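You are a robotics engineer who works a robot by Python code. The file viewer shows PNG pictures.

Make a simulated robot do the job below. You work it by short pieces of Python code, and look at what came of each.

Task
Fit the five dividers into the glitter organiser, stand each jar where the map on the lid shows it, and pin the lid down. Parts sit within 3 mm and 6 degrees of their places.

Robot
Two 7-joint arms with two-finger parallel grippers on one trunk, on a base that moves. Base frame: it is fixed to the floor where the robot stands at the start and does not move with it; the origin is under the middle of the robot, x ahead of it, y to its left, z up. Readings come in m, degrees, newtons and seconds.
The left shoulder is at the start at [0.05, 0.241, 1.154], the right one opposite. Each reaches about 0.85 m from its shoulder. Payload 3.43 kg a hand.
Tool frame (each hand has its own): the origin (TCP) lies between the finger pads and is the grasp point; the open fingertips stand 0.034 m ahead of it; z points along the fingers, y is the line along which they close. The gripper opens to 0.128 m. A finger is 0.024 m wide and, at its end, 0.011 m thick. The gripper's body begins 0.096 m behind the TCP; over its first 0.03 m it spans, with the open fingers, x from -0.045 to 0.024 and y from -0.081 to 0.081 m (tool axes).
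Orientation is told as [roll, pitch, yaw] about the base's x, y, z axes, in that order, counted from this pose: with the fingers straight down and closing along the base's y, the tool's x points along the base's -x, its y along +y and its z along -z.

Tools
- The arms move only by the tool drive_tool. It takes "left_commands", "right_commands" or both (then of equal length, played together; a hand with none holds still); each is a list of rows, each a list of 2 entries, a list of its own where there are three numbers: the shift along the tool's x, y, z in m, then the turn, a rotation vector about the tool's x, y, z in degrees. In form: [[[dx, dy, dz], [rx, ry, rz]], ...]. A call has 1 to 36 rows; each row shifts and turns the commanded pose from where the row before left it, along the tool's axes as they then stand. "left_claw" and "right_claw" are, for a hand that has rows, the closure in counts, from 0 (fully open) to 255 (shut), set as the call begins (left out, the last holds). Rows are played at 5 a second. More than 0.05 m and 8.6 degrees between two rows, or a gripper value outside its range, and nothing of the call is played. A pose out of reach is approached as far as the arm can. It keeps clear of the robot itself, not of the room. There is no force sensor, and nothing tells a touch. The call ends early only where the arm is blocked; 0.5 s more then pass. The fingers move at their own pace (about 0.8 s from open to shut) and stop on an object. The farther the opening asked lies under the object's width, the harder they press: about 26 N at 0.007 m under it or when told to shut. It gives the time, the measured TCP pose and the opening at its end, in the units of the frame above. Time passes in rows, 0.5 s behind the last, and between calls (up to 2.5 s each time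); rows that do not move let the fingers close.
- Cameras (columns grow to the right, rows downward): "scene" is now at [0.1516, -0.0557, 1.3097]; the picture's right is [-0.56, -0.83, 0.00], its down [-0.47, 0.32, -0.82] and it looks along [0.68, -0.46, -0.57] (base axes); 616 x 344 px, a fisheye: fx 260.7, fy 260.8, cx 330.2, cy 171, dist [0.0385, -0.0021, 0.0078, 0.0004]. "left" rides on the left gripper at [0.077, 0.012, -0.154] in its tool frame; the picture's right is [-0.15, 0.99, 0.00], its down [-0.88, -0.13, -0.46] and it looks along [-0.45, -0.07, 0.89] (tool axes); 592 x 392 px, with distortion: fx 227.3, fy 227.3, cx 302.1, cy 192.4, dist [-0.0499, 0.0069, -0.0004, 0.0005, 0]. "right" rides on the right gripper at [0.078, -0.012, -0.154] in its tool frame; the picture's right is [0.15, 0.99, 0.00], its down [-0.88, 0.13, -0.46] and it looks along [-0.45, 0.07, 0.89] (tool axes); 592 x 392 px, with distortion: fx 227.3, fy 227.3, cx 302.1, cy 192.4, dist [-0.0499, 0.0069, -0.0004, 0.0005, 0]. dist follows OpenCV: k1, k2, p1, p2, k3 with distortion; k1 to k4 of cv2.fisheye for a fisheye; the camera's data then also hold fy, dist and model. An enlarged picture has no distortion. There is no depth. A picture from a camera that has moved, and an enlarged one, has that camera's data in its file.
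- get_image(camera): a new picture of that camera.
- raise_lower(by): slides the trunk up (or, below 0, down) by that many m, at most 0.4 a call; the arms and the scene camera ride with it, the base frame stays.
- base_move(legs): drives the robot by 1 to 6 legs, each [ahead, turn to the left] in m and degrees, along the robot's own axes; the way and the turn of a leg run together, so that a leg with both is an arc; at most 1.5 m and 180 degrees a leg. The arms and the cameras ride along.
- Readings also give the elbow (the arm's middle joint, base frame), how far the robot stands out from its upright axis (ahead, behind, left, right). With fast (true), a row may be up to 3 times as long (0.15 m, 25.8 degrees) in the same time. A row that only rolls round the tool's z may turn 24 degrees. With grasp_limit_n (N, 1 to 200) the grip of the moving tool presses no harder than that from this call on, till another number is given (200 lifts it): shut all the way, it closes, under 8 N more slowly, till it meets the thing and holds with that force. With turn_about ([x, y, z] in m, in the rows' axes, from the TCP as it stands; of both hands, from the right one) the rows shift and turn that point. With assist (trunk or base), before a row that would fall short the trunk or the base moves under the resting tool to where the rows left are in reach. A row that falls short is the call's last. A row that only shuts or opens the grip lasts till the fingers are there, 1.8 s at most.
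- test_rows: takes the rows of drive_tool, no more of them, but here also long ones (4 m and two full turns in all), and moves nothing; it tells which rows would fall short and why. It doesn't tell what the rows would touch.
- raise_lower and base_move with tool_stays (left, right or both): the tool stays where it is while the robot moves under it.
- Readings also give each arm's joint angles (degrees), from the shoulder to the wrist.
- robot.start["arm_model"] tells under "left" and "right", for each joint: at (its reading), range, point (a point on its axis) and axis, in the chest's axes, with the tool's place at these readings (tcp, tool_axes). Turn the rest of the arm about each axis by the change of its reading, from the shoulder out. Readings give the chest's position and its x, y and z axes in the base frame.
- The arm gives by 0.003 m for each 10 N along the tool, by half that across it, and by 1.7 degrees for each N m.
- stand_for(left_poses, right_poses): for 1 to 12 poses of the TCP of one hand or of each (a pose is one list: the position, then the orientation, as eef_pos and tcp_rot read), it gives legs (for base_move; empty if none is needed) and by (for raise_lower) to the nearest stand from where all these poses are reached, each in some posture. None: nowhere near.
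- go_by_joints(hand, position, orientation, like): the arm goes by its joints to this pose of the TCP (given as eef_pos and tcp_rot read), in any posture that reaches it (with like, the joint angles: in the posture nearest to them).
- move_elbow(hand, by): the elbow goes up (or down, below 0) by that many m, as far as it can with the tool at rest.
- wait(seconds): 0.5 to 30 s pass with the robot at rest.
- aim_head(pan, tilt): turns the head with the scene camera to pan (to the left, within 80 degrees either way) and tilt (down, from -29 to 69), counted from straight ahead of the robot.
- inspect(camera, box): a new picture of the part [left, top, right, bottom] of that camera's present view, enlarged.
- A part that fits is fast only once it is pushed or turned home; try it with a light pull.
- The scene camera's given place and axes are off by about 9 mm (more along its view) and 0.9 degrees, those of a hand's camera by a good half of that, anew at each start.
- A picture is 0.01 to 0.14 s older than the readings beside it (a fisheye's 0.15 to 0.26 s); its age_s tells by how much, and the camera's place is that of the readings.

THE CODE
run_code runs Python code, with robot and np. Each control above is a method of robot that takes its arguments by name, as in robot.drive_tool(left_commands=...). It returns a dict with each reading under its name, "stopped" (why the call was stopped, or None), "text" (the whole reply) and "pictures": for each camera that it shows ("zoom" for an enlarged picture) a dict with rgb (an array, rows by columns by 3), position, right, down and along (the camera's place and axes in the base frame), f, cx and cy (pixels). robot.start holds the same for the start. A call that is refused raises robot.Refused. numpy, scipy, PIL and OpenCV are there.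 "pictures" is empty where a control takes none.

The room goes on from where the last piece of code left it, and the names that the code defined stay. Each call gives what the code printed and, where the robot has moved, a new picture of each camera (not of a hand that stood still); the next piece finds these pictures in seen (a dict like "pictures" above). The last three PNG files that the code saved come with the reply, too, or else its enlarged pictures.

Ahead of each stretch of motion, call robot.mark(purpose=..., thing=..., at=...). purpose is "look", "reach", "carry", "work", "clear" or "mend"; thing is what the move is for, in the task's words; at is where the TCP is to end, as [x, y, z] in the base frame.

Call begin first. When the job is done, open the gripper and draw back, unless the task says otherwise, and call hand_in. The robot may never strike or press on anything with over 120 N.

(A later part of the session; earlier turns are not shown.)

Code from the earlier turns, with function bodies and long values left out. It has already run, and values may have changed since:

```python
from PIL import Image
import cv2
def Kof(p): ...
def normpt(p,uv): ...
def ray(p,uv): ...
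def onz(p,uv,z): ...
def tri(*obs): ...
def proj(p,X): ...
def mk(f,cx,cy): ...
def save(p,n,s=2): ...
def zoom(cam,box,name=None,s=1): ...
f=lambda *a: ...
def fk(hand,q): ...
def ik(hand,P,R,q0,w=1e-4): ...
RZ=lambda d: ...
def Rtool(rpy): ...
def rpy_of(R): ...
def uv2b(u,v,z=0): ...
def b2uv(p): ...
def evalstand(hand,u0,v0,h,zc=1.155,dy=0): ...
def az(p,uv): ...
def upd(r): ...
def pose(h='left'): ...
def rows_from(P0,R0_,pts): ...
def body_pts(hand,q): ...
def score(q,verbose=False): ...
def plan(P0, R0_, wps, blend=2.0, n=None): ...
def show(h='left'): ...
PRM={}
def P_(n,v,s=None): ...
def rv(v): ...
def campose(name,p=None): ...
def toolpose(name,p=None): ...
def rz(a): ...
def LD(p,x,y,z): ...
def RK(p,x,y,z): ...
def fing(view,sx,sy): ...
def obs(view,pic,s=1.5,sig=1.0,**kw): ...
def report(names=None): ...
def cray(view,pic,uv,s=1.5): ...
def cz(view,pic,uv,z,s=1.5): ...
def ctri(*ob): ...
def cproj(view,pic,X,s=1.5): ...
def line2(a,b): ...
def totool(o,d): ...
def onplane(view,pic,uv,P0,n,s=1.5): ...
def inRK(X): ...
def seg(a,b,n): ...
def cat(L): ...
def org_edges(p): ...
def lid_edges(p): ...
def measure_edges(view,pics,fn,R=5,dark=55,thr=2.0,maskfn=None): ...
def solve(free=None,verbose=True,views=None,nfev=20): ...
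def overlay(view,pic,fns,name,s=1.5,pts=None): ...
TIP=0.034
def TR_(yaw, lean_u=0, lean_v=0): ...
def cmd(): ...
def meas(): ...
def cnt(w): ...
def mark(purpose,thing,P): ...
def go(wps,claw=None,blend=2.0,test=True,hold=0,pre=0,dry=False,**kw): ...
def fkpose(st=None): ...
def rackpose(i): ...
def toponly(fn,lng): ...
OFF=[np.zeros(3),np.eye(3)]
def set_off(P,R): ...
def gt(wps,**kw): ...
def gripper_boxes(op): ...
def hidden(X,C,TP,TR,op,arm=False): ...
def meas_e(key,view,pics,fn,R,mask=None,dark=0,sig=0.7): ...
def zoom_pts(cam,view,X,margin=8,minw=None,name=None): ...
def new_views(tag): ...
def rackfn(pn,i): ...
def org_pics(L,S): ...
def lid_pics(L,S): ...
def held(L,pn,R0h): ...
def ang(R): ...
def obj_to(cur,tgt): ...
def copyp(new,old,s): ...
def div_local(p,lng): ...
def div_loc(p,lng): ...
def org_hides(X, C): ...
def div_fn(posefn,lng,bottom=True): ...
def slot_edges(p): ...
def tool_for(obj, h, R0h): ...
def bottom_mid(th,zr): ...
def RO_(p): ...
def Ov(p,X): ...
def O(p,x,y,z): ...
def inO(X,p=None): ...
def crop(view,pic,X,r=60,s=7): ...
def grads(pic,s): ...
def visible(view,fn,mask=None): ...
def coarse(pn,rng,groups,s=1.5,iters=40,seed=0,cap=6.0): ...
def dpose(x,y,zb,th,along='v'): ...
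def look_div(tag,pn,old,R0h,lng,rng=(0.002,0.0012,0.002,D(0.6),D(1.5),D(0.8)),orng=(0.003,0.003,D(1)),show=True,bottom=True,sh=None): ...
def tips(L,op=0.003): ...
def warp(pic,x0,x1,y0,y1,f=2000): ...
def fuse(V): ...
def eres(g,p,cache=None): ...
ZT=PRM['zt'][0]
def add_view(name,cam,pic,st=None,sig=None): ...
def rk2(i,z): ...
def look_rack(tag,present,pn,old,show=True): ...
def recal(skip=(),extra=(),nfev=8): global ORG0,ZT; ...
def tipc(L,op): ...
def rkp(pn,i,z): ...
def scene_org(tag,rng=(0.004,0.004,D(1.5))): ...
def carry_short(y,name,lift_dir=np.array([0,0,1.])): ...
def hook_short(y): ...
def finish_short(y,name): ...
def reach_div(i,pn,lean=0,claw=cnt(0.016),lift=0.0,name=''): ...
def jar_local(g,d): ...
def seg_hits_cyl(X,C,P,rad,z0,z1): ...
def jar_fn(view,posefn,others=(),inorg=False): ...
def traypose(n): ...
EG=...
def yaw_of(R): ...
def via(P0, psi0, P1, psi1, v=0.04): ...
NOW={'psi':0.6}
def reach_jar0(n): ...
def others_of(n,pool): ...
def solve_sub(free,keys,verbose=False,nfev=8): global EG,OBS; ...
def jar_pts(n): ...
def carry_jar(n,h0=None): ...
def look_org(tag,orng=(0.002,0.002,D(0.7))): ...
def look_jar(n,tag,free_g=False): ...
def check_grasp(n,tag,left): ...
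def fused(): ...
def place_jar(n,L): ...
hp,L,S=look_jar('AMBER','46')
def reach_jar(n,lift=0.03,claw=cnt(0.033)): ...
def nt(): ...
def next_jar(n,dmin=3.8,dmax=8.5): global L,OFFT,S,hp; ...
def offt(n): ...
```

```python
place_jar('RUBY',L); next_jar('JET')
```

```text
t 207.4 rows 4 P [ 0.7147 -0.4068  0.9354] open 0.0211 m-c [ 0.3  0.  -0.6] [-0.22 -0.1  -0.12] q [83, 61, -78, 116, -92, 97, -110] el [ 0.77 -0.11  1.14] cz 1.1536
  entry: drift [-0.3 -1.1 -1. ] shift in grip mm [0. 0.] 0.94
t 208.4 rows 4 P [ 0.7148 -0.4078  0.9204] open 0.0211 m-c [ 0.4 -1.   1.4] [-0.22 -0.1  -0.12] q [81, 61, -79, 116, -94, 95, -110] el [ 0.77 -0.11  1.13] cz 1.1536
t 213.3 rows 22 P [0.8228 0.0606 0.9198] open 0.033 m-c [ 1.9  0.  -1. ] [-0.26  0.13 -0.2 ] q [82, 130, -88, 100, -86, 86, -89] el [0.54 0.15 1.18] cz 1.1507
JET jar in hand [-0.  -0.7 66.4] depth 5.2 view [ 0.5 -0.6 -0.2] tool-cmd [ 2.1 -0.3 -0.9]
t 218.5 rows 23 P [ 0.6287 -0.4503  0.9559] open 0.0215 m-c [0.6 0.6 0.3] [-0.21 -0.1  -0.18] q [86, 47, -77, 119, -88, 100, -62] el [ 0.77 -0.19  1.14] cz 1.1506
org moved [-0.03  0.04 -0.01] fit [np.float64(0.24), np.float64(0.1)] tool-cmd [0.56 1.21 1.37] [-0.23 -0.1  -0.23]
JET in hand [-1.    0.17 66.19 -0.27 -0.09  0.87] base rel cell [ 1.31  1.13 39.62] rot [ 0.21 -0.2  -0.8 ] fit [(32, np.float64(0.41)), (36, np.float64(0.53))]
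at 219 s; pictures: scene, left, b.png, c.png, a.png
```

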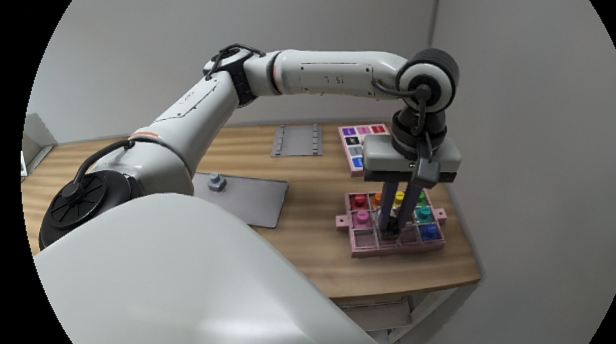

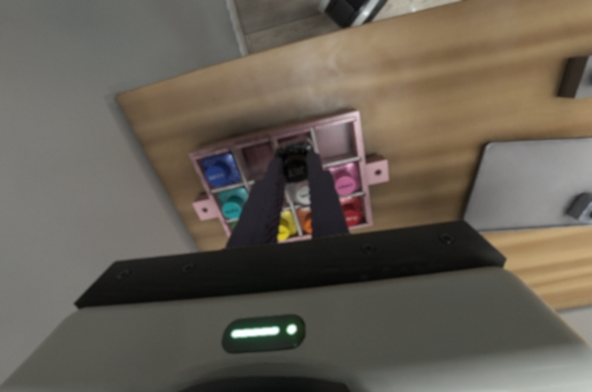

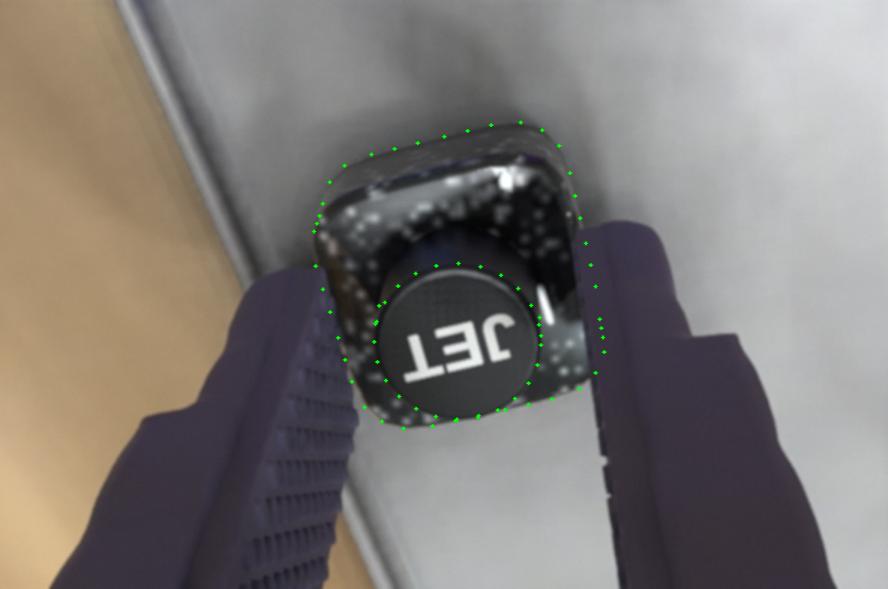

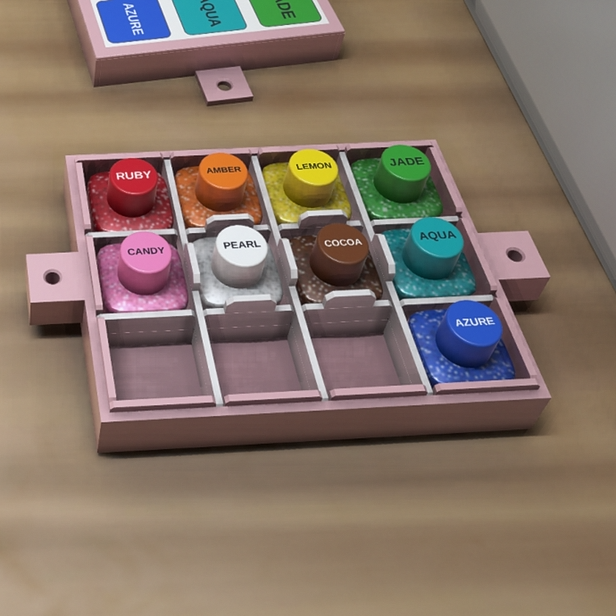

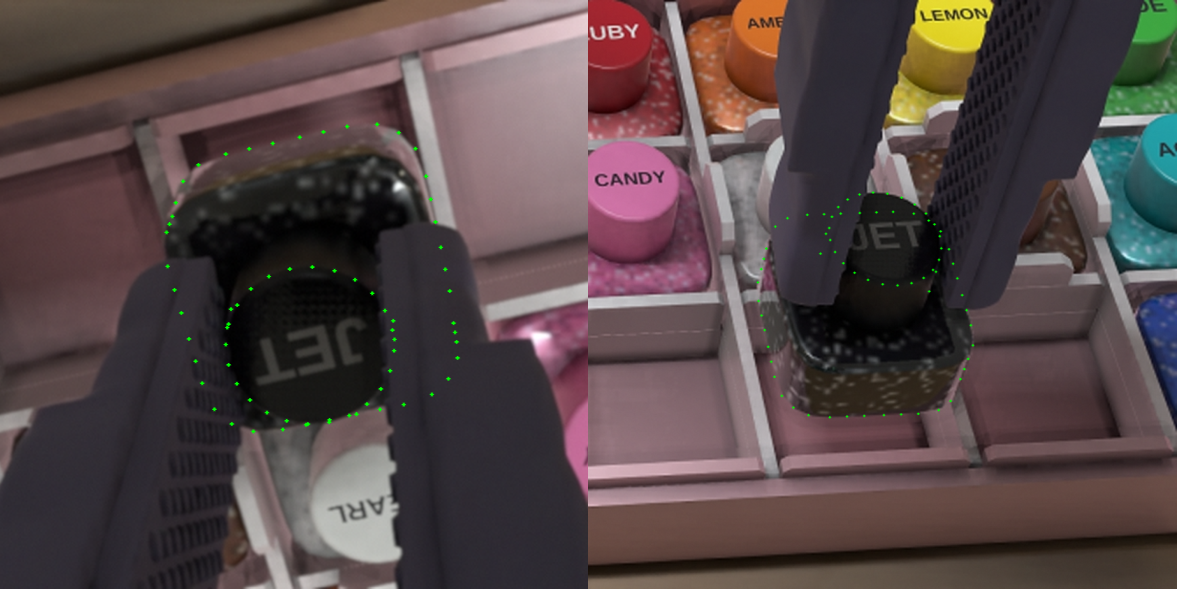

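```python
place_jar('JET',L); next_jar('PEWTER')
```

```text
t 219.6 rows 4 P [ 0.6269 -0.4514  0.9377] open 0.0215 m-c [-0.1  0.5  0.7] [-0.28 -0.08 -0.28] q [84, 47, -78, 119, -90, 98, -62] el [ 0.77 -0.19  1.13] cz 1.1506
  entry: drift [-1.2 -0.3 -0.6] shift in grip mm [0. 0.] 0.99
t 220.7 rows 4 P [ 0.6273 -0.4512  0.9218] open 0.0215 m-c [0.3 0.6 1.8] [-0.28 -0.08 -0.28] q [82, 47, -79, 119, -92, 96, -62] el [ 0.77 -0.19  1.12] cz 1.1507
t 224.9 rows 18 P [ 0.7982 -0.0747  0.9196] open 0.0334 m-c [ 1.9 -1.7 -0.2] [-0.06 -0.01 -0.4 ] q [81, 121, -86, 118, -88, 85, -92] el [0.58 0.13 1.18] cz 1.157
PEWTER jar in hand [-0.5  0.2 65.6] depth 6.0 view [-0.3 -0.  -0. ] tool-cmd [ 1.4 -0.9 -0.8]
t 229.7 rows 21 P [ 0.6282 -0.4942  0.9548] open 0.0214 m-c [-0.1  1.2  0. ] [-0.37  0.1  -0.22] q [86, 39, -79, 110, -90, 99, 0] el [ 0.76 -0.23  1.14] cz 1.1565
org moved [-0.11 -0.02  0.02] fit [np.float64(0.27), np.float64(0.13)] tool-cmd [0.51 0.66 1.17] [-0.29  0.03 -0.28]
PEWTER in hand [-0.55 -0.08 66.02  0.76  0.99  0.44] base rel cell [ 0.27  0.46 38.77] rot [-1.33 -0.11 -0.44] fit [(36, np.float64(0.57)), (32, np.float64(0.36))]
at 230 s; pictures: scene, left, b.png, c.png, a.png
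```

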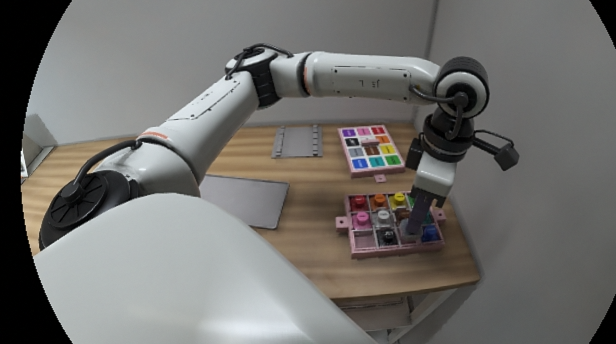

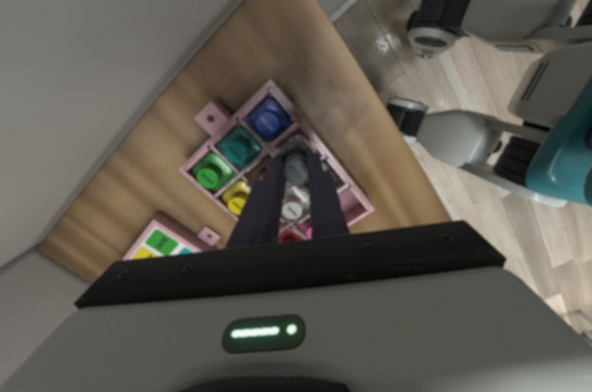

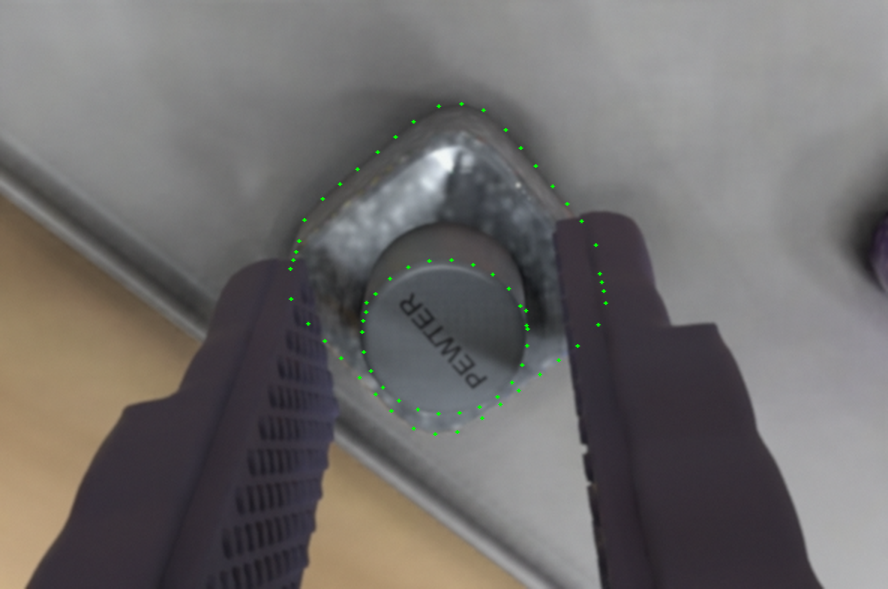

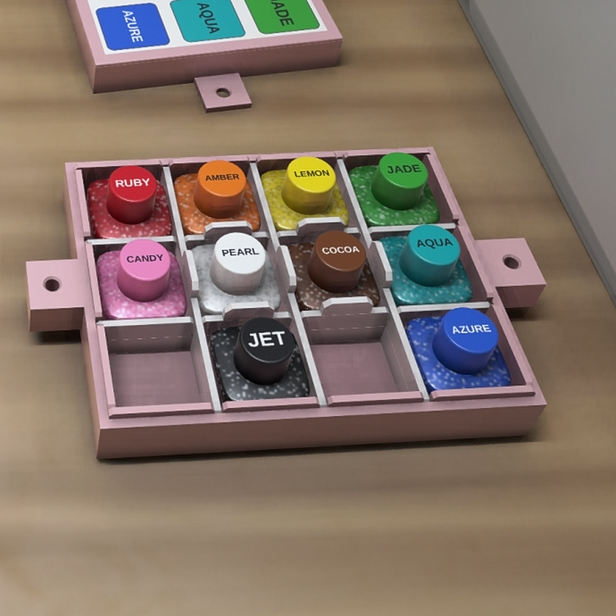

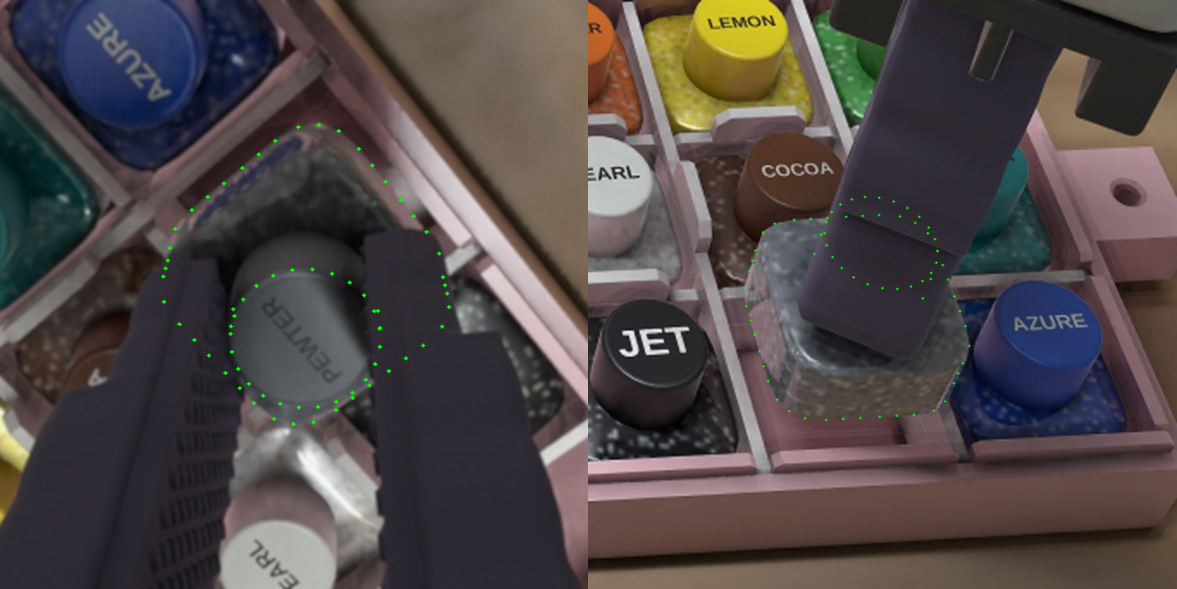

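```python
place_jar('PEWTER',L); next_jar('VIOLET')
```

```text
t 230.9 rows 4 P [ 0.6292 -0.4965  0.9376] open 0.0214 m-c [1.1 0.9 0.6] [-0.36 -0.1  -0.05] q [85, 38, -80, 108, -91, 98, 0] el [ 0.76 -0.23  1.13] cz 1.1565
  entry: drift [ 0.2 -0.4  0.1] shift in grip mm [0. 0.] 0.99
t 231.9 rows 4 P [ 0.6284 -0.4966  0.9205] open 0.0214 m-c [0.3 0.7 0.5] [-0.5  -0.14 -0.06] q [83, 39, -81, 108, -93, 97, 0] el [ 0.76 -0.23  1.13] cz 1.1565
t 236.5 rows 21 P [0.7483 0.0021 0.9199] open 0.0334 m-c [ 2.2 -0.6 -0.4] [-0.23 -0.1  -0.3 ] q [87, 138, -90, 123, -89, 88, -70] el [0.49 0.16 1.17] cz 1.1568
VIOLET jar in hand [-0.4 -0.5 66.4] depth 5.2 view [-0.3 -0.4 -0.1] tool-cmd [ 1.5 -0.7 -0.5]
t 241.1 rows 20 P [ 0.6284 -0.4059  0.9553] open 0.0214 m-c [ 1.   1.4 -0.3] [-0.38  0.13 -0.06] q [80, 54, -71, 127, -88, 102, 22] el [ 0.77 -0.15  1.13] cz 1.1566
org moved [ 0.21  0.06 -0.03] fit [np.float64(0.25), np.float64(0.09)] tool-cmd [1.45 0.34 1.18] [-0.41  0.14 -0.07]
VIOLET in hand [-0.36 -0.23 66.44 -0.02 -0.61  0.75] base rel cell [ 0.88 -0.12 39.28] rot [ 0.41  0.06 -0.5 ] fit [(33, np.float64(0.97)), (30, np.float64(0.39))]
at 241 s; pictures: scene, left, b.png, c.png, a.png
```

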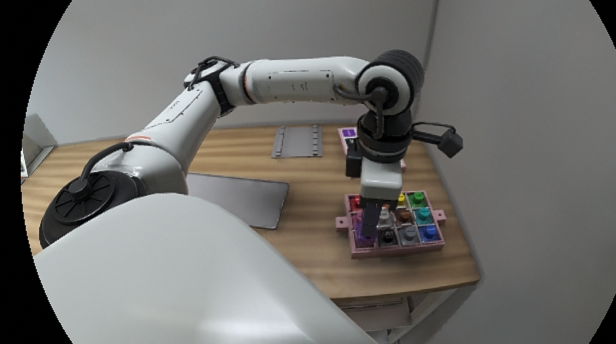

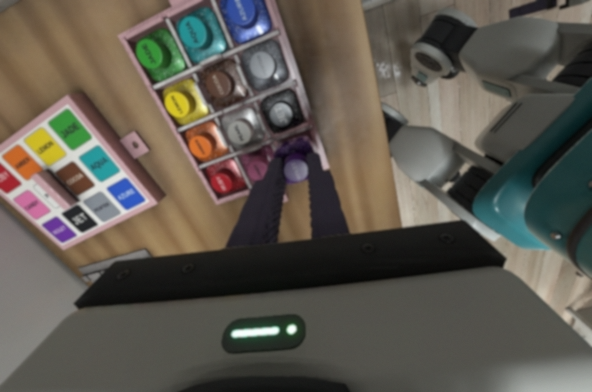

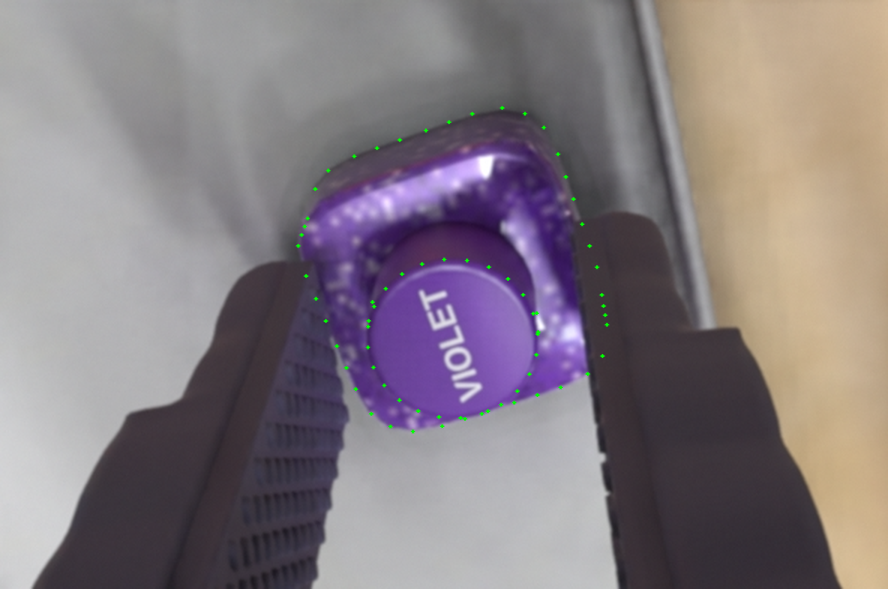

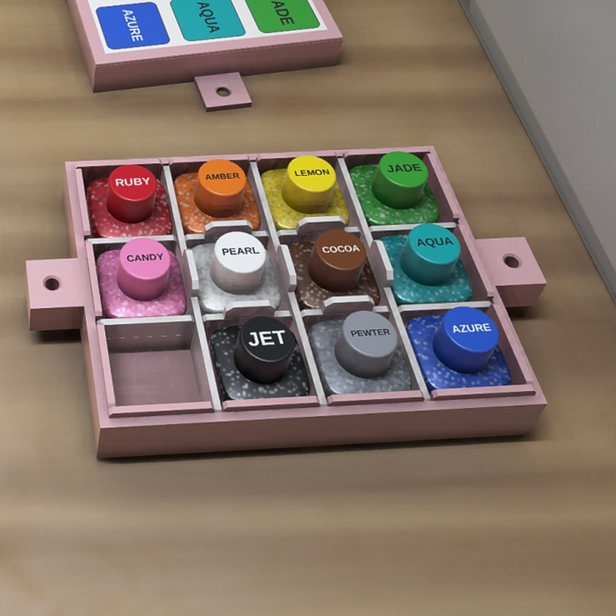

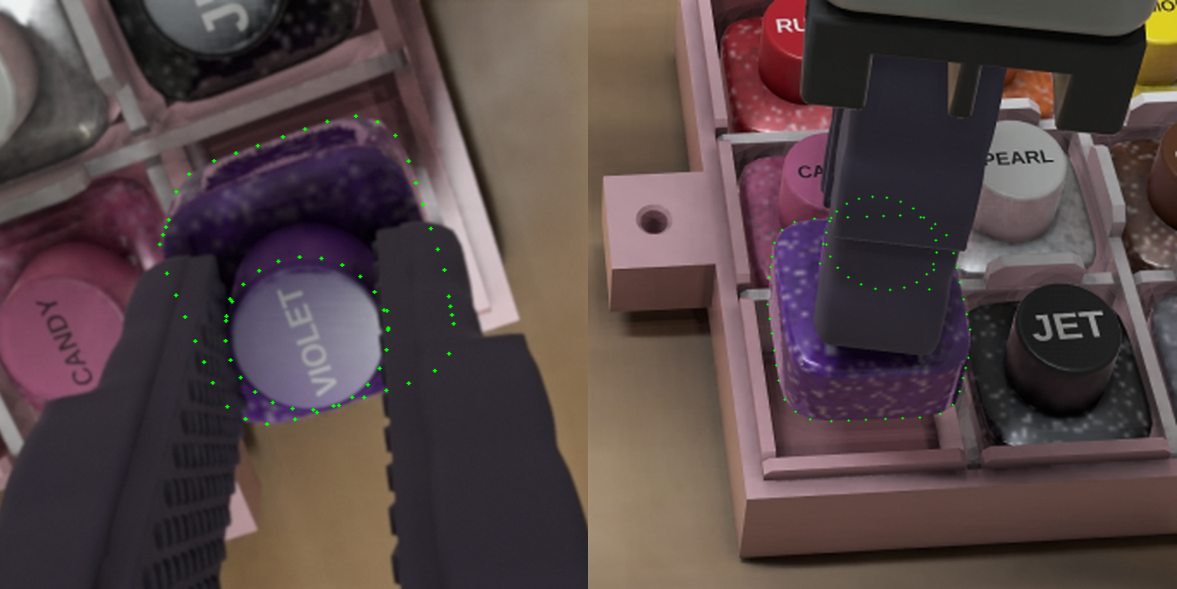

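```python
import inspect as _i
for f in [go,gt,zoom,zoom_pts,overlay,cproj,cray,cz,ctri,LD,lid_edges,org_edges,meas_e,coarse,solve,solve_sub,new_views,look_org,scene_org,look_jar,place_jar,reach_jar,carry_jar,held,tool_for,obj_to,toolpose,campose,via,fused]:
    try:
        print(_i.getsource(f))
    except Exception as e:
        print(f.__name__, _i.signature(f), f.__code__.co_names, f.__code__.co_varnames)
print({k:v for k,v in PRM.items() if not k.startswith(('T','S','h','j'))})
print(list(PRM.keys())[-30:])
```

```text
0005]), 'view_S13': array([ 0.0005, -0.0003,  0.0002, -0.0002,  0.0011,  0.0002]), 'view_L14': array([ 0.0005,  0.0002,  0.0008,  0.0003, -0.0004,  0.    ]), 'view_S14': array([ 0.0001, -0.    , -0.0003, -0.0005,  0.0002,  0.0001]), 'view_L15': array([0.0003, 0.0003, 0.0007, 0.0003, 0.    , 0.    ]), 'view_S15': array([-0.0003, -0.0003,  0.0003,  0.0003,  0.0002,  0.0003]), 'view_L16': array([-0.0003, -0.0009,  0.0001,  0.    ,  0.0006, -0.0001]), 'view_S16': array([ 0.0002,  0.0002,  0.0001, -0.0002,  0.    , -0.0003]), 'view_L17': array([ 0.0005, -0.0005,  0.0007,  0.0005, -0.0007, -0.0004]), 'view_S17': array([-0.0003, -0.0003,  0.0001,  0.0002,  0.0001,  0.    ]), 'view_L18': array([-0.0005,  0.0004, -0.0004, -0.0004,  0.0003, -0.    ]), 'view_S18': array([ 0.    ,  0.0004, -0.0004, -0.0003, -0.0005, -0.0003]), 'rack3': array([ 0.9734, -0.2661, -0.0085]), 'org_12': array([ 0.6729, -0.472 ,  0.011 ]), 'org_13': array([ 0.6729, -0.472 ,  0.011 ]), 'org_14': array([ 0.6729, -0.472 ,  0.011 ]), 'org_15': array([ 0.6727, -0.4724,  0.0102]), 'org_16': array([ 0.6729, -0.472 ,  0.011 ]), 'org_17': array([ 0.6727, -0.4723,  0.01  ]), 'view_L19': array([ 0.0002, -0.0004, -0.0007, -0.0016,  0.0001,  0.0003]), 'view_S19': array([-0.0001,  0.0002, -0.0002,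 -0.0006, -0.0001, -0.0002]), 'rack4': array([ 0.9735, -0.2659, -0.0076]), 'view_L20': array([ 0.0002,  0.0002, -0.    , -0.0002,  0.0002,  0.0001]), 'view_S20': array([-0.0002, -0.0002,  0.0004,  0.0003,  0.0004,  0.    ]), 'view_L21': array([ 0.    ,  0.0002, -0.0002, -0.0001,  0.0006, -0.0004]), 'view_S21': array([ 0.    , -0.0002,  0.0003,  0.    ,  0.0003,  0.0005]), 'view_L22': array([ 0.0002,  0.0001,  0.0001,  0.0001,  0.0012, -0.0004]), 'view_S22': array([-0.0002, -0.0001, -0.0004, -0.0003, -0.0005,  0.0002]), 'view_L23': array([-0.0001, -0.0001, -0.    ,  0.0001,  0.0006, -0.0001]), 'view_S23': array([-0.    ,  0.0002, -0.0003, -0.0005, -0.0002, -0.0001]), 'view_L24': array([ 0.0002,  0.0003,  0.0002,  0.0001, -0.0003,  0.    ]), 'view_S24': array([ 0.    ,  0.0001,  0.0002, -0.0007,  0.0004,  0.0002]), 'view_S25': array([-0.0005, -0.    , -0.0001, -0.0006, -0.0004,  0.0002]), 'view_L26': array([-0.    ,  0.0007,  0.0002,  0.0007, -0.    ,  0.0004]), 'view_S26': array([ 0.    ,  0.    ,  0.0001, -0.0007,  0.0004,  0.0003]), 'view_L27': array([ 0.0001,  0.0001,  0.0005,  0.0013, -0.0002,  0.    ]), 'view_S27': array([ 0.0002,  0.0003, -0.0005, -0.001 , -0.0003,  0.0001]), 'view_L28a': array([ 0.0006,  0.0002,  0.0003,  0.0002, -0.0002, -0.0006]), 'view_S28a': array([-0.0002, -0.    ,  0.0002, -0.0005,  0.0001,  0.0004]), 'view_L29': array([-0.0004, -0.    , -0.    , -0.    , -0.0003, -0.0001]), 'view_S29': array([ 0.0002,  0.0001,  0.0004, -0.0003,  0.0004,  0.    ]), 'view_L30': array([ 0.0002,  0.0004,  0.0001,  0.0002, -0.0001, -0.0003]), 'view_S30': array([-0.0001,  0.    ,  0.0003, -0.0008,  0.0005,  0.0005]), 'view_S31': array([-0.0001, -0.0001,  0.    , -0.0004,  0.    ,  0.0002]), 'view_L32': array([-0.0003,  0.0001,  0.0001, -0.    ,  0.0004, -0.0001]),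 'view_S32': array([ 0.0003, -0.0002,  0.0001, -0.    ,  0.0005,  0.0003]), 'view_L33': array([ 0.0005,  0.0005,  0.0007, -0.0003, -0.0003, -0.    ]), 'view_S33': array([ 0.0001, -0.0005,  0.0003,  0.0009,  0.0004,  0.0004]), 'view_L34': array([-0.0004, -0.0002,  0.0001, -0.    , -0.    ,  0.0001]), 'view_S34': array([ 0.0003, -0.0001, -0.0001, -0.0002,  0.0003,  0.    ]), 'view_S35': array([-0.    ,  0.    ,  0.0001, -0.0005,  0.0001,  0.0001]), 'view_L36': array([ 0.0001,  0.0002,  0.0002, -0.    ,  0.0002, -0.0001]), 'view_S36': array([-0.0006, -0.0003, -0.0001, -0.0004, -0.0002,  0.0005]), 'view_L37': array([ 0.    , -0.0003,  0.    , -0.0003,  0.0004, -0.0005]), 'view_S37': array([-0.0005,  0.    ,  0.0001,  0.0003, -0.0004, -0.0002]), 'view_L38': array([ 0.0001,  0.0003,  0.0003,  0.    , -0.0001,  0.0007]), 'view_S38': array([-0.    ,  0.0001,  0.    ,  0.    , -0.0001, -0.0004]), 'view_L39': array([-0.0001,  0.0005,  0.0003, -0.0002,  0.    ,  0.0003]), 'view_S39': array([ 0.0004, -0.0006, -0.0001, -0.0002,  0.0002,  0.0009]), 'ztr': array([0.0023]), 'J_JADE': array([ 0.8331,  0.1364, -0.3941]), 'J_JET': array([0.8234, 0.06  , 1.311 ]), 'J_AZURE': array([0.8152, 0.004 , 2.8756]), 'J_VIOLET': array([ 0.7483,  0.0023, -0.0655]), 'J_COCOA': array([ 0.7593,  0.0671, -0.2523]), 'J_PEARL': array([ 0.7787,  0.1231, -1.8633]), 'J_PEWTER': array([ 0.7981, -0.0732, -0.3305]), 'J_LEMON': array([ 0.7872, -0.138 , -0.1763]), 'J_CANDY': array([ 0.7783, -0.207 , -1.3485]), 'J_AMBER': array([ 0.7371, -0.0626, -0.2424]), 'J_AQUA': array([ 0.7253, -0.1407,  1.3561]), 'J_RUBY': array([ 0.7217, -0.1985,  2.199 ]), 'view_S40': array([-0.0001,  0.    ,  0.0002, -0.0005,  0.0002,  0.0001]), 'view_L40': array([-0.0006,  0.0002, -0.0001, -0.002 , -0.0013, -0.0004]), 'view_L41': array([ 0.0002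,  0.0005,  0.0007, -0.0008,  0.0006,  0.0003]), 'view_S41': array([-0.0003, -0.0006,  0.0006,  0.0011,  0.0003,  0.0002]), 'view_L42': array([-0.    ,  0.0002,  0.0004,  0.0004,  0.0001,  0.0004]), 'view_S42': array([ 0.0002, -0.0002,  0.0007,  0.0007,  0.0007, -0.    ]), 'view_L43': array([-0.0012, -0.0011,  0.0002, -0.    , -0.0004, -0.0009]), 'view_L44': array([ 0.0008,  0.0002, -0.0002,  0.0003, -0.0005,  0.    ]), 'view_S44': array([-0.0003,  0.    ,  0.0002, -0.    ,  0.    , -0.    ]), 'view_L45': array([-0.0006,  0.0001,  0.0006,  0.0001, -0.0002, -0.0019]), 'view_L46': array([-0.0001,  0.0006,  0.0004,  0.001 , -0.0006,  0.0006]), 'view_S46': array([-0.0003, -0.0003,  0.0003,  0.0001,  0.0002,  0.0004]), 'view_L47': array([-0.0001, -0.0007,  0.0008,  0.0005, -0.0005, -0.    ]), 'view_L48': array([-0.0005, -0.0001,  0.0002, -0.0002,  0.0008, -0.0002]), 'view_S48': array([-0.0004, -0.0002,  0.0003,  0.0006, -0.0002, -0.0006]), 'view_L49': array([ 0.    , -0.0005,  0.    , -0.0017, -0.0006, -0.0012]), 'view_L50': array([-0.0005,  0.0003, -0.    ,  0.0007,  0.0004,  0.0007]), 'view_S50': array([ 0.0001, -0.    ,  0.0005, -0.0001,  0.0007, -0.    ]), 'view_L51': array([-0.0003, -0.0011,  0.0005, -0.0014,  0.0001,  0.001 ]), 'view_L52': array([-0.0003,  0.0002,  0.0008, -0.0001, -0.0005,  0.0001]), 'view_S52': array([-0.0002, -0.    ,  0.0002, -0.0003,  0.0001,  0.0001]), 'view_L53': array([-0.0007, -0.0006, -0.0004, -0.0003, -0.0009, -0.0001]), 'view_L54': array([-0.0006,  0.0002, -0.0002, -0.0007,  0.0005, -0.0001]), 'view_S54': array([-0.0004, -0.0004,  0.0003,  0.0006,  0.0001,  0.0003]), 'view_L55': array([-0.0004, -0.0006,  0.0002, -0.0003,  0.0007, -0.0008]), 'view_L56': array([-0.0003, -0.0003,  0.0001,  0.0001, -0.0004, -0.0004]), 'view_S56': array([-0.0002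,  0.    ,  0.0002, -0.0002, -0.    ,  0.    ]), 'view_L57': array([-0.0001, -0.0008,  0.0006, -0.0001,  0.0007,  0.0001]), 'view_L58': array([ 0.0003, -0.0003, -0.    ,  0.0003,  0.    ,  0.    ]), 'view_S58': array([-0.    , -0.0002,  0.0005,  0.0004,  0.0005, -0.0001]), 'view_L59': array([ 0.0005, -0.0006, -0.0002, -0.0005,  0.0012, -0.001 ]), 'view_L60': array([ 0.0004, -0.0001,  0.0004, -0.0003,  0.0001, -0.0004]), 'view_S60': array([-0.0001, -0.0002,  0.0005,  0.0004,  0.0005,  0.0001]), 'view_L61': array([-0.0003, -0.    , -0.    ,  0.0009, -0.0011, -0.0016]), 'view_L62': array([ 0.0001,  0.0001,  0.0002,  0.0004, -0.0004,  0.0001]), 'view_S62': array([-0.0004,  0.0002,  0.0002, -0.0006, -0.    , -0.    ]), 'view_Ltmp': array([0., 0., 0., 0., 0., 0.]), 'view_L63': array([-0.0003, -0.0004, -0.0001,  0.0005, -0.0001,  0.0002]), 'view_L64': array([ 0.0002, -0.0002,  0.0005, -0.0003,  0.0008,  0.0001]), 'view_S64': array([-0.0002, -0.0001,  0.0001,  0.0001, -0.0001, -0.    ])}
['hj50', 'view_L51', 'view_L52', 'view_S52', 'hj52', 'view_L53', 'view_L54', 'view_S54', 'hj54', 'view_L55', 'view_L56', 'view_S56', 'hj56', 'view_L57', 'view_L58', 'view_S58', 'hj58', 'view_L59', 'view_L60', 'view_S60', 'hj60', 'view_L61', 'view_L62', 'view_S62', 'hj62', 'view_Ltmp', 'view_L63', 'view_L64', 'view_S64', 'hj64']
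at 241 s; pictures: none, as the robot has not moved
```

```python
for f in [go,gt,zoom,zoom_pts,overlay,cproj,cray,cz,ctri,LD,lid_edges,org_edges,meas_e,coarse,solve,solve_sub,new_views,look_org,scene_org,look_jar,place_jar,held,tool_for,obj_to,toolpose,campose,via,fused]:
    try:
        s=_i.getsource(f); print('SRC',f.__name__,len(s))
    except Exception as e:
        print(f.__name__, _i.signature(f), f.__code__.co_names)
print({k:np.round(v,5) for k,v in PRM.items() if not k.startswith(('view_','hj','J_','org_','h'))})
```

```text
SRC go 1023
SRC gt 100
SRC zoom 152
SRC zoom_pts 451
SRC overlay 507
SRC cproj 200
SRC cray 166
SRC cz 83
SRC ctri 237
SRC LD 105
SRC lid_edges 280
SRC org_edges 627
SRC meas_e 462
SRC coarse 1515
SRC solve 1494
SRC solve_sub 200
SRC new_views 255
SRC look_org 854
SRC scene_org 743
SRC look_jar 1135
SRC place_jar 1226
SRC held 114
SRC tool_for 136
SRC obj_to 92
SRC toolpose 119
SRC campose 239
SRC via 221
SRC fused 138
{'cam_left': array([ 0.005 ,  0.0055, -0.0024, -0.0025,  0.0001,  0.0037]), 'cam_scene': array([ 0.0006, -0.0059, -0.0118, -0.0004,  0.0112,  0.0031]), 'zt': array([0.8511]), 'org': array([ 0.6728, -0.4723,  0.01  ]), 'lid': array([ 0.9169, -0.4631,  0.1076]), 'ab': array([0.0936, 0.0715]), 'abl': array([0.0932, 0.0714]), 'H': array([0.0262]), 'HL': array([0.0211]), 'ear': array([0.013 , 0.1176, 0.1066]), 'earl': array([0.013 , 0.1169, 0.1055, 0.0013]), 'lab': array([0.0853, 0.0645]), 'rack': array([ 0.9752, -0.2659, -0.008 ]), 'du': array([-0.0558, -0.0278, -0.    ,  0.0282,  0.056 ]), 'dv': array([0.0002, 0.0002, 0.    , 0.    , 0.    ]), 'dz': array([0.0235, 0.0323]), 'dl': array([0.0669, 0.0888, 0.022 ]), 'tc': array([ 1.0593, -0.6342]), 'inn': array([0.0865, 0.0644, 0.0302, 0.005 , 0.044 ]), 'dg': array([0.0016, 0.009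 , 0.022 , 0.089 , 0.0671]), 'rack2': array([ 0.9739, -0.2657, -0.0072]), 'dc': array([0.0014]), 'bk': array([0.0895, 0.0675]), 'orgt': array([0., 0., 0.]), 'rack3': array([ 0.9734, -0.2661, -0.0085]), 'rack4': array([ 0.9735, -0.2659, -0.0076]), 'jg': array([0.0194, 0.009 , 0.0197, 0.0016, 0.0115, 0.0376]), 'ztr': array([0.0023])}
at 241 s; pictures: none, as the robot has not moved
```

```python
print(L,S)
Xh=[LD(PRM,x,y,z) for x in (-0.02,0.02) for y in (-0.04,0.04) for z in (0.02,0.045)]
hl=zoom_pts('left',L,Xh,name='a.png',margin=6)
hs=zoom_pts('scene',S,Xh,name='b.png',margin=6)
print(hl['f'],hl['rgb'].shape)
print([ (k,len(g['pics'])) for k,g in EG.items() if k[1]=='l'][-30:])
```

```text
L64 S64
936.9 (393, 592, 3)
[(('L39', 'l'), 1), (('S39', 'l'), 1), (('S40', 'l'), 1), (('L40', 'l'), 1), (('L41', 'l'), 1), (('S41', 'l'), 1), (('L42', 'l'), 1), (('S42', 'l'), 1), (('L44', 'l'), 1), (('S44', 'l'), 1), (('L46', 'l'), 1), (('S46', 'l'), 1), (('L48', 'l'), 1), (('S48', 'l'), 1), (('L50', 'l'), 1), (('S50', 'l'), 1), (('L52', 'l'), 1), (('S52', 'l'), 1), (('L54', 'l'), 1), (('S54', 'l'), 1), (('L56', 'l'), 1), (('S56', 'l'), 1), (('L58', 'l'), 1), (('S58', 'l'), 1), (('L60', 'l'), 1), (('S60', 'l'), 1), (('L62', 'l'), 1), (('S62', 'l'), 1), (('L64', 'l'), 1), (('S64', 'l'), 1)]
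at 241 s; pictures: a.png, b.png
```

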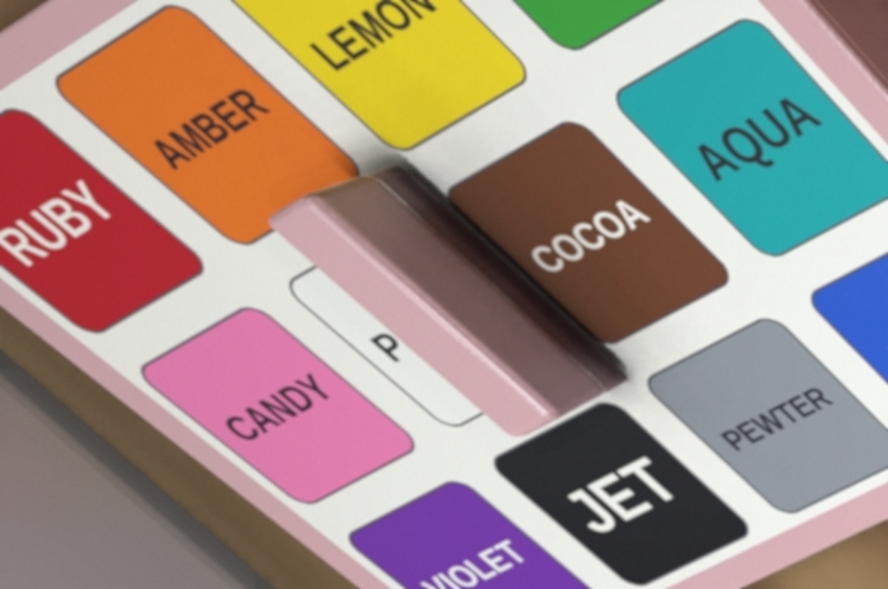

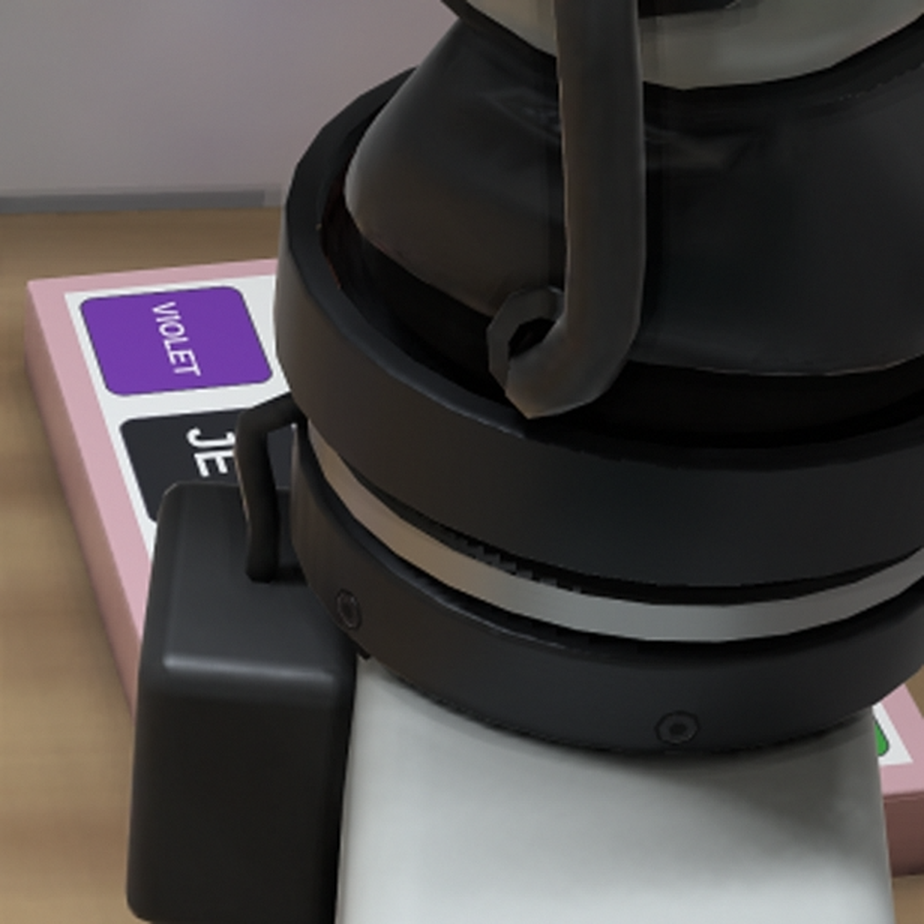

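```python
def crop(view,pic,X,name=None,out=800):
    uv=cproj(view,pic,X,1);lo=uv.min(0)-6;hi=uv.max(0)+6
    lo=np.maximum(lo,0).astype(int);hi=np.minimum(hi,pic['rgb'].shape[1::-1]).astype(int)
    k=out/max(hi-lo);rgb=cv2.resize(pic['rgb'][lo[1]:hi[1],lo[0]:hi[0]],None,fx=k,fy=k,interpolation=cv2.INTER_CUBIC)
    k1=rgb.shape[1]/(hi[0]-lo[0])
    q=dict(pic,rgb=rgb,f=pic['f']*k1,cx=(pic['cx']-lo[0]+0.5)*k1-0.5,cy=(pic['cy']-lo[1]+0.5)*k1-0.5)
    if 'fy' in q: q['fy']=q['f']
    if name: Image.fromarray(rgb).save(name)
    return q
print(EG[('S62','l')]['pics'][0].keys())
c1=crop('S62',EG[('S62','l')]['pics'][0],Xh,'b.png')
for v in ['L40','L41','L42','L44','L46','L48','L50','L52','L54','L56','L58','L60','L62']:
    p=EG[(v,'l')]['pics'][0]
    if p is None: continue
    uv=cproj(v,p,Xh,1);C,_=campose(v);print(v,np.round(C-LD(PRM,0,0,0.03),3),np.round(uv.min(0)),np.round(uv.max(0)),p['rgb'].shape,round(p['f']))
print([k for k in EG if k[1]=='l'][:40])
```

```text
dict_keys(['position', 'right', 'down', 'along', 'f', 'cx', 'cy', 'age_s', 'rgb'])
L40 [-0.201  0.308  0.196] [-209.  196.] [ 65. 304.] (393, 592, 3) 402
L41 [-0.268 -0.059  0.233] [173. 172.] [370. 313.] (393, 592, 3) 691
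L42 [-0.269 -0.061  0.213] [167. 174.] [371. 318.] (393, 592, 3) 681
L44 [-0.263 -0.111  0.231] [177. 168.] [373. 317.] (393, 592, 3) 694
L46 [-0.25  -0.04   0.235] [182. 162.] [374. 314.] (393, 592, 3) 534
L48 [-0.201 -0.002  0.235] [  56. -542.] [305. -20.] (393, 592, 3) 466
L50 [-0.313 -0.101  0.234] [166. 172.] [374. 319.] (393, 592, 3) 814
L52 [-0.293 -0.084  0.236] [175. 158.] [381. 318.] (393, 592, 3) 632
L54 [-0.177 -0.019  0.234] [ 152. -573.] [ 430. -140.] (393, 592, 3) 359
L56 [-0.36  -0.09   0.234] [163. 176.] [389. 321.] (393, 592, 3) 964
L58 [-0.25   0.114  0.232] [213. 156.] [405. 325.] (393, 592, 3) 666
L60 [-0.36   0.035  0.234] [216. 170.] [430. 322.] (393, 592, 3) 874
L62 [-0.339 -0.086  0.233] [169. 157.] [387. 319.] (393, 592, 3) 678
[('L3', 'l'), ('L2', 'l'), ('S3', 'l'), ('S1', 'l'), ('L4', 'l'), ('L5', 'l'), ('S5', 'l'), ('S4', 'l'), ('L6', 'l'), ('S6', 'l'), ('L7', 'l'), ('S7', 'l'), ('L8', 'l'), ('S8', 'l'), ('L9', 'l'), ('S9', 'l'), ('L10', 'l'), ('S10', 'l'), ('L11', 'l'), ('S11', 'l'), ('L12', 'l'), ('S12', 'l'), ('L13', 'l'), ('S13', 'l'), ('L14', 'l'), ('S14', 'l'), ('L15', 'l'), ('S15', 'l'), ('L16', 'l'), ('S16', 'l'), ('L17', 'l'), ('S17', 'l'), ('L18', 'l'), ('S18', 'l'), ('L19', 'l'), ('S19', 'l'), ('L20', 'l'), ('S20', 'l'), ('L21', 'l'), ('S21', 'l')]
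at 241 s; pictures: b.png
```

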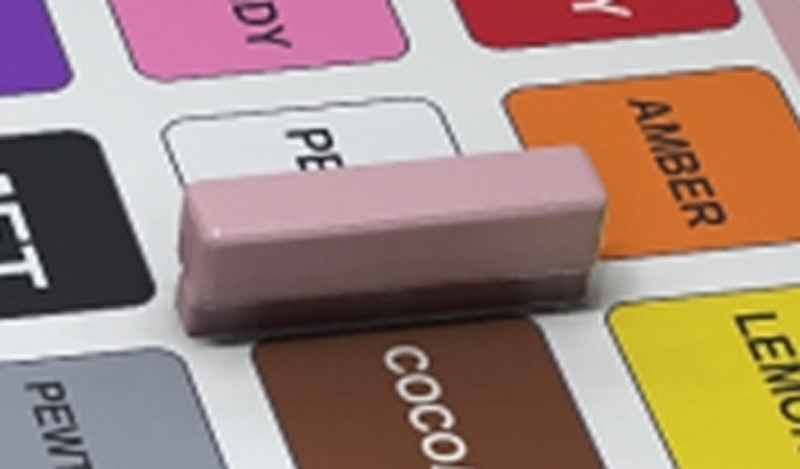

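```python
def inL(X): return rz(PRM['lid'][2]).T@(np.array(X)-LD(PRM,0,0,0))
# corners: (left cam px @1.5) , (scene crop px @1)
prs=[((272,217),(584,145)),((305,193),(607,196)),((552,413),(205,238)),((513,437),(187,182))]
for a,b in prs:
    X,e=ctri(('L64',hl,a,1.5),('S62',c1,b,1));print(np.round(inL(X)*1000,1),e.round(2))
for a in [(400,158),(627,378)]:
    print('foot',np.round(inL(cz('L64',hl,a,ZT+0.0211))*1000,1))
for b in [(190,337),(592,303)]:
    print('foot',np.round(inL(cz('S62',c1,b,ZT+0.0211,1))*1000,1))
for z in (0.036,0.038,0.040,0.042):
    print(z,[np.round(inL(cz('L64',hl,a,ZT+z))[:2]*1000,1).tolist() for a,b in prs])
for a,b in [((378,172),(598,268)),((603,392),(195,305))]:
    X,e=ctri(('L64',hl,a,1.5),('S62',c1,b,1));print('under',np.round(inL(X)*1000,1),e.round(2))
```

```text
[  6.2 -24.8  37.7] [0.5 0.5]
[ -1.8 -25.5  36.3] [0.21 0.21]
[-1.4 23.6 35.7] [0.04 0.04]
[ 6.3 24.2 38.2] [0.07 0.07]
foot [ -3.2 -25.7  21.1]
foot [-1.7 24.5 21.1]
foot [-1.7 24.2 21.1]
foot [ -2.7 -25.5  21.1]
0.036 [[7.7, -24.9], [-1.7, -25.4], [-1.9, 23.7], [9.3, 24.2]]
0.038 [[4.9, -24.5], [-4.4, -25.0], [-4.7, 23.6], [6.5, 24.2]]
0.04 [[2.1, -24.1], [-7.2, -24.6], [-7.4, 23.6], [3.6, 24.1]]
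0.042 [[-0.8, -23.7], [-9.9, -24.2], [-10.2, 23.6], [0.8, 24.1]]
under [ -5.4 -24.4  28.1] [0.5 0.5]
under [-3.5 24.6 27.6] [0.12 0.12]
at 241 s; pictures: none, as the robot has not moved
```

```python
place_jar('VIOLET',L)
psl=90+np.degrees(PRM['lid'][2]);Rl=TR_(psl)
G=LD(PRM,0,0,0.0245+TIP)
Pc,Rc=cmd();p0=Pc+OFF[0];R0t=OFF[1]@Rc;top=p0+[0,0,0.03]
w=[(top,R0t,0.018)]+via(top,NOW['psi'],G+[0,0,0.036],psl,0.045)+[(G+[0,0,0.012],Rl,0.016),(G,Rl,0.008)]
mark('reach','lid (its handle)',G)
gt(w,claw=cnt(0.033),pre=1,blend=2.0,hold=2);NOW['psi']=psl
L,S=new_views(nt())
ll,sl=lid_pics(L,S)
for R_ in (9,5,3):
    meas_e((L,'l'),L,ll,lid_edges,R_)
    solve(free=['view_'+L],views=[L],verbose=True)
TP,TR=toolpose(L);print('tool in lid',np.round(inL(TP)*1000,1),ang(TR@Rl.T),PRM['view_'+L])
Xh=[LD(PRM,x,y,z) for x in (-0.02,0.02) for y in (-0.04,0.04) for z in (0.02,0.045)]
hl=zoom_pts('left',L,Xh,name='a.png',margin=6)
hs=zoom_pts('scene',S,Xh,name='b.png',margin=6)
zoom('scene',[330,172,455,272],'c.png',1.5)
```

```text
t 242.2 rows 4 P [ 0.6272 -0.4072  0.9376] open 0.0214 m-c [ 0.7 -0.4  0.3] [-0.47  0.29  0.04] q [77, 55, -72, 128, -91, 100, 22] el [ 0.77 -0.14  1.12] cz 1.1566
  entry: drift [-0.3  0.  -0.6] shift in grip mm [0. 0.] 1.0
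t 243.3 rows 4 P [ 0.6273 -0.4071  0.9216] open 0.0214 m-c [ 0.8 -0.4  1.3] [-0.35  0.37 -0.06] q [75, 55, -73, 128, -94, 98, 22] el [ 0.77 -0.14  1.11] cz 1.1566
t 247.3 rows 17 P [ 0.917  -0.4642  0.9101] open 0.0334 m-c [ 0.5 -1.   0.9] [-0.08 -0.19 -0.47] q [81, 44, -74, 58, -101, 95, -21] el [ 0.76 -0.21  1.12] cz 1.1568
('L65', 'l') 72 med 1.88 out 39 | 
('L65', 'l') 72 med 0.57 out 28 | 
('L65', 'l') 70 med 0.51 out 20 | 
tool in lid [-0.5 -0.5 60.2] [ 0.0052 -0.1991 -0.1569] [-0.0012  0.0002  0.0005 -0.0005  0.0003  0.0005]
at 247 s; pictures: scene, left, a.png, b.png, c.png
```

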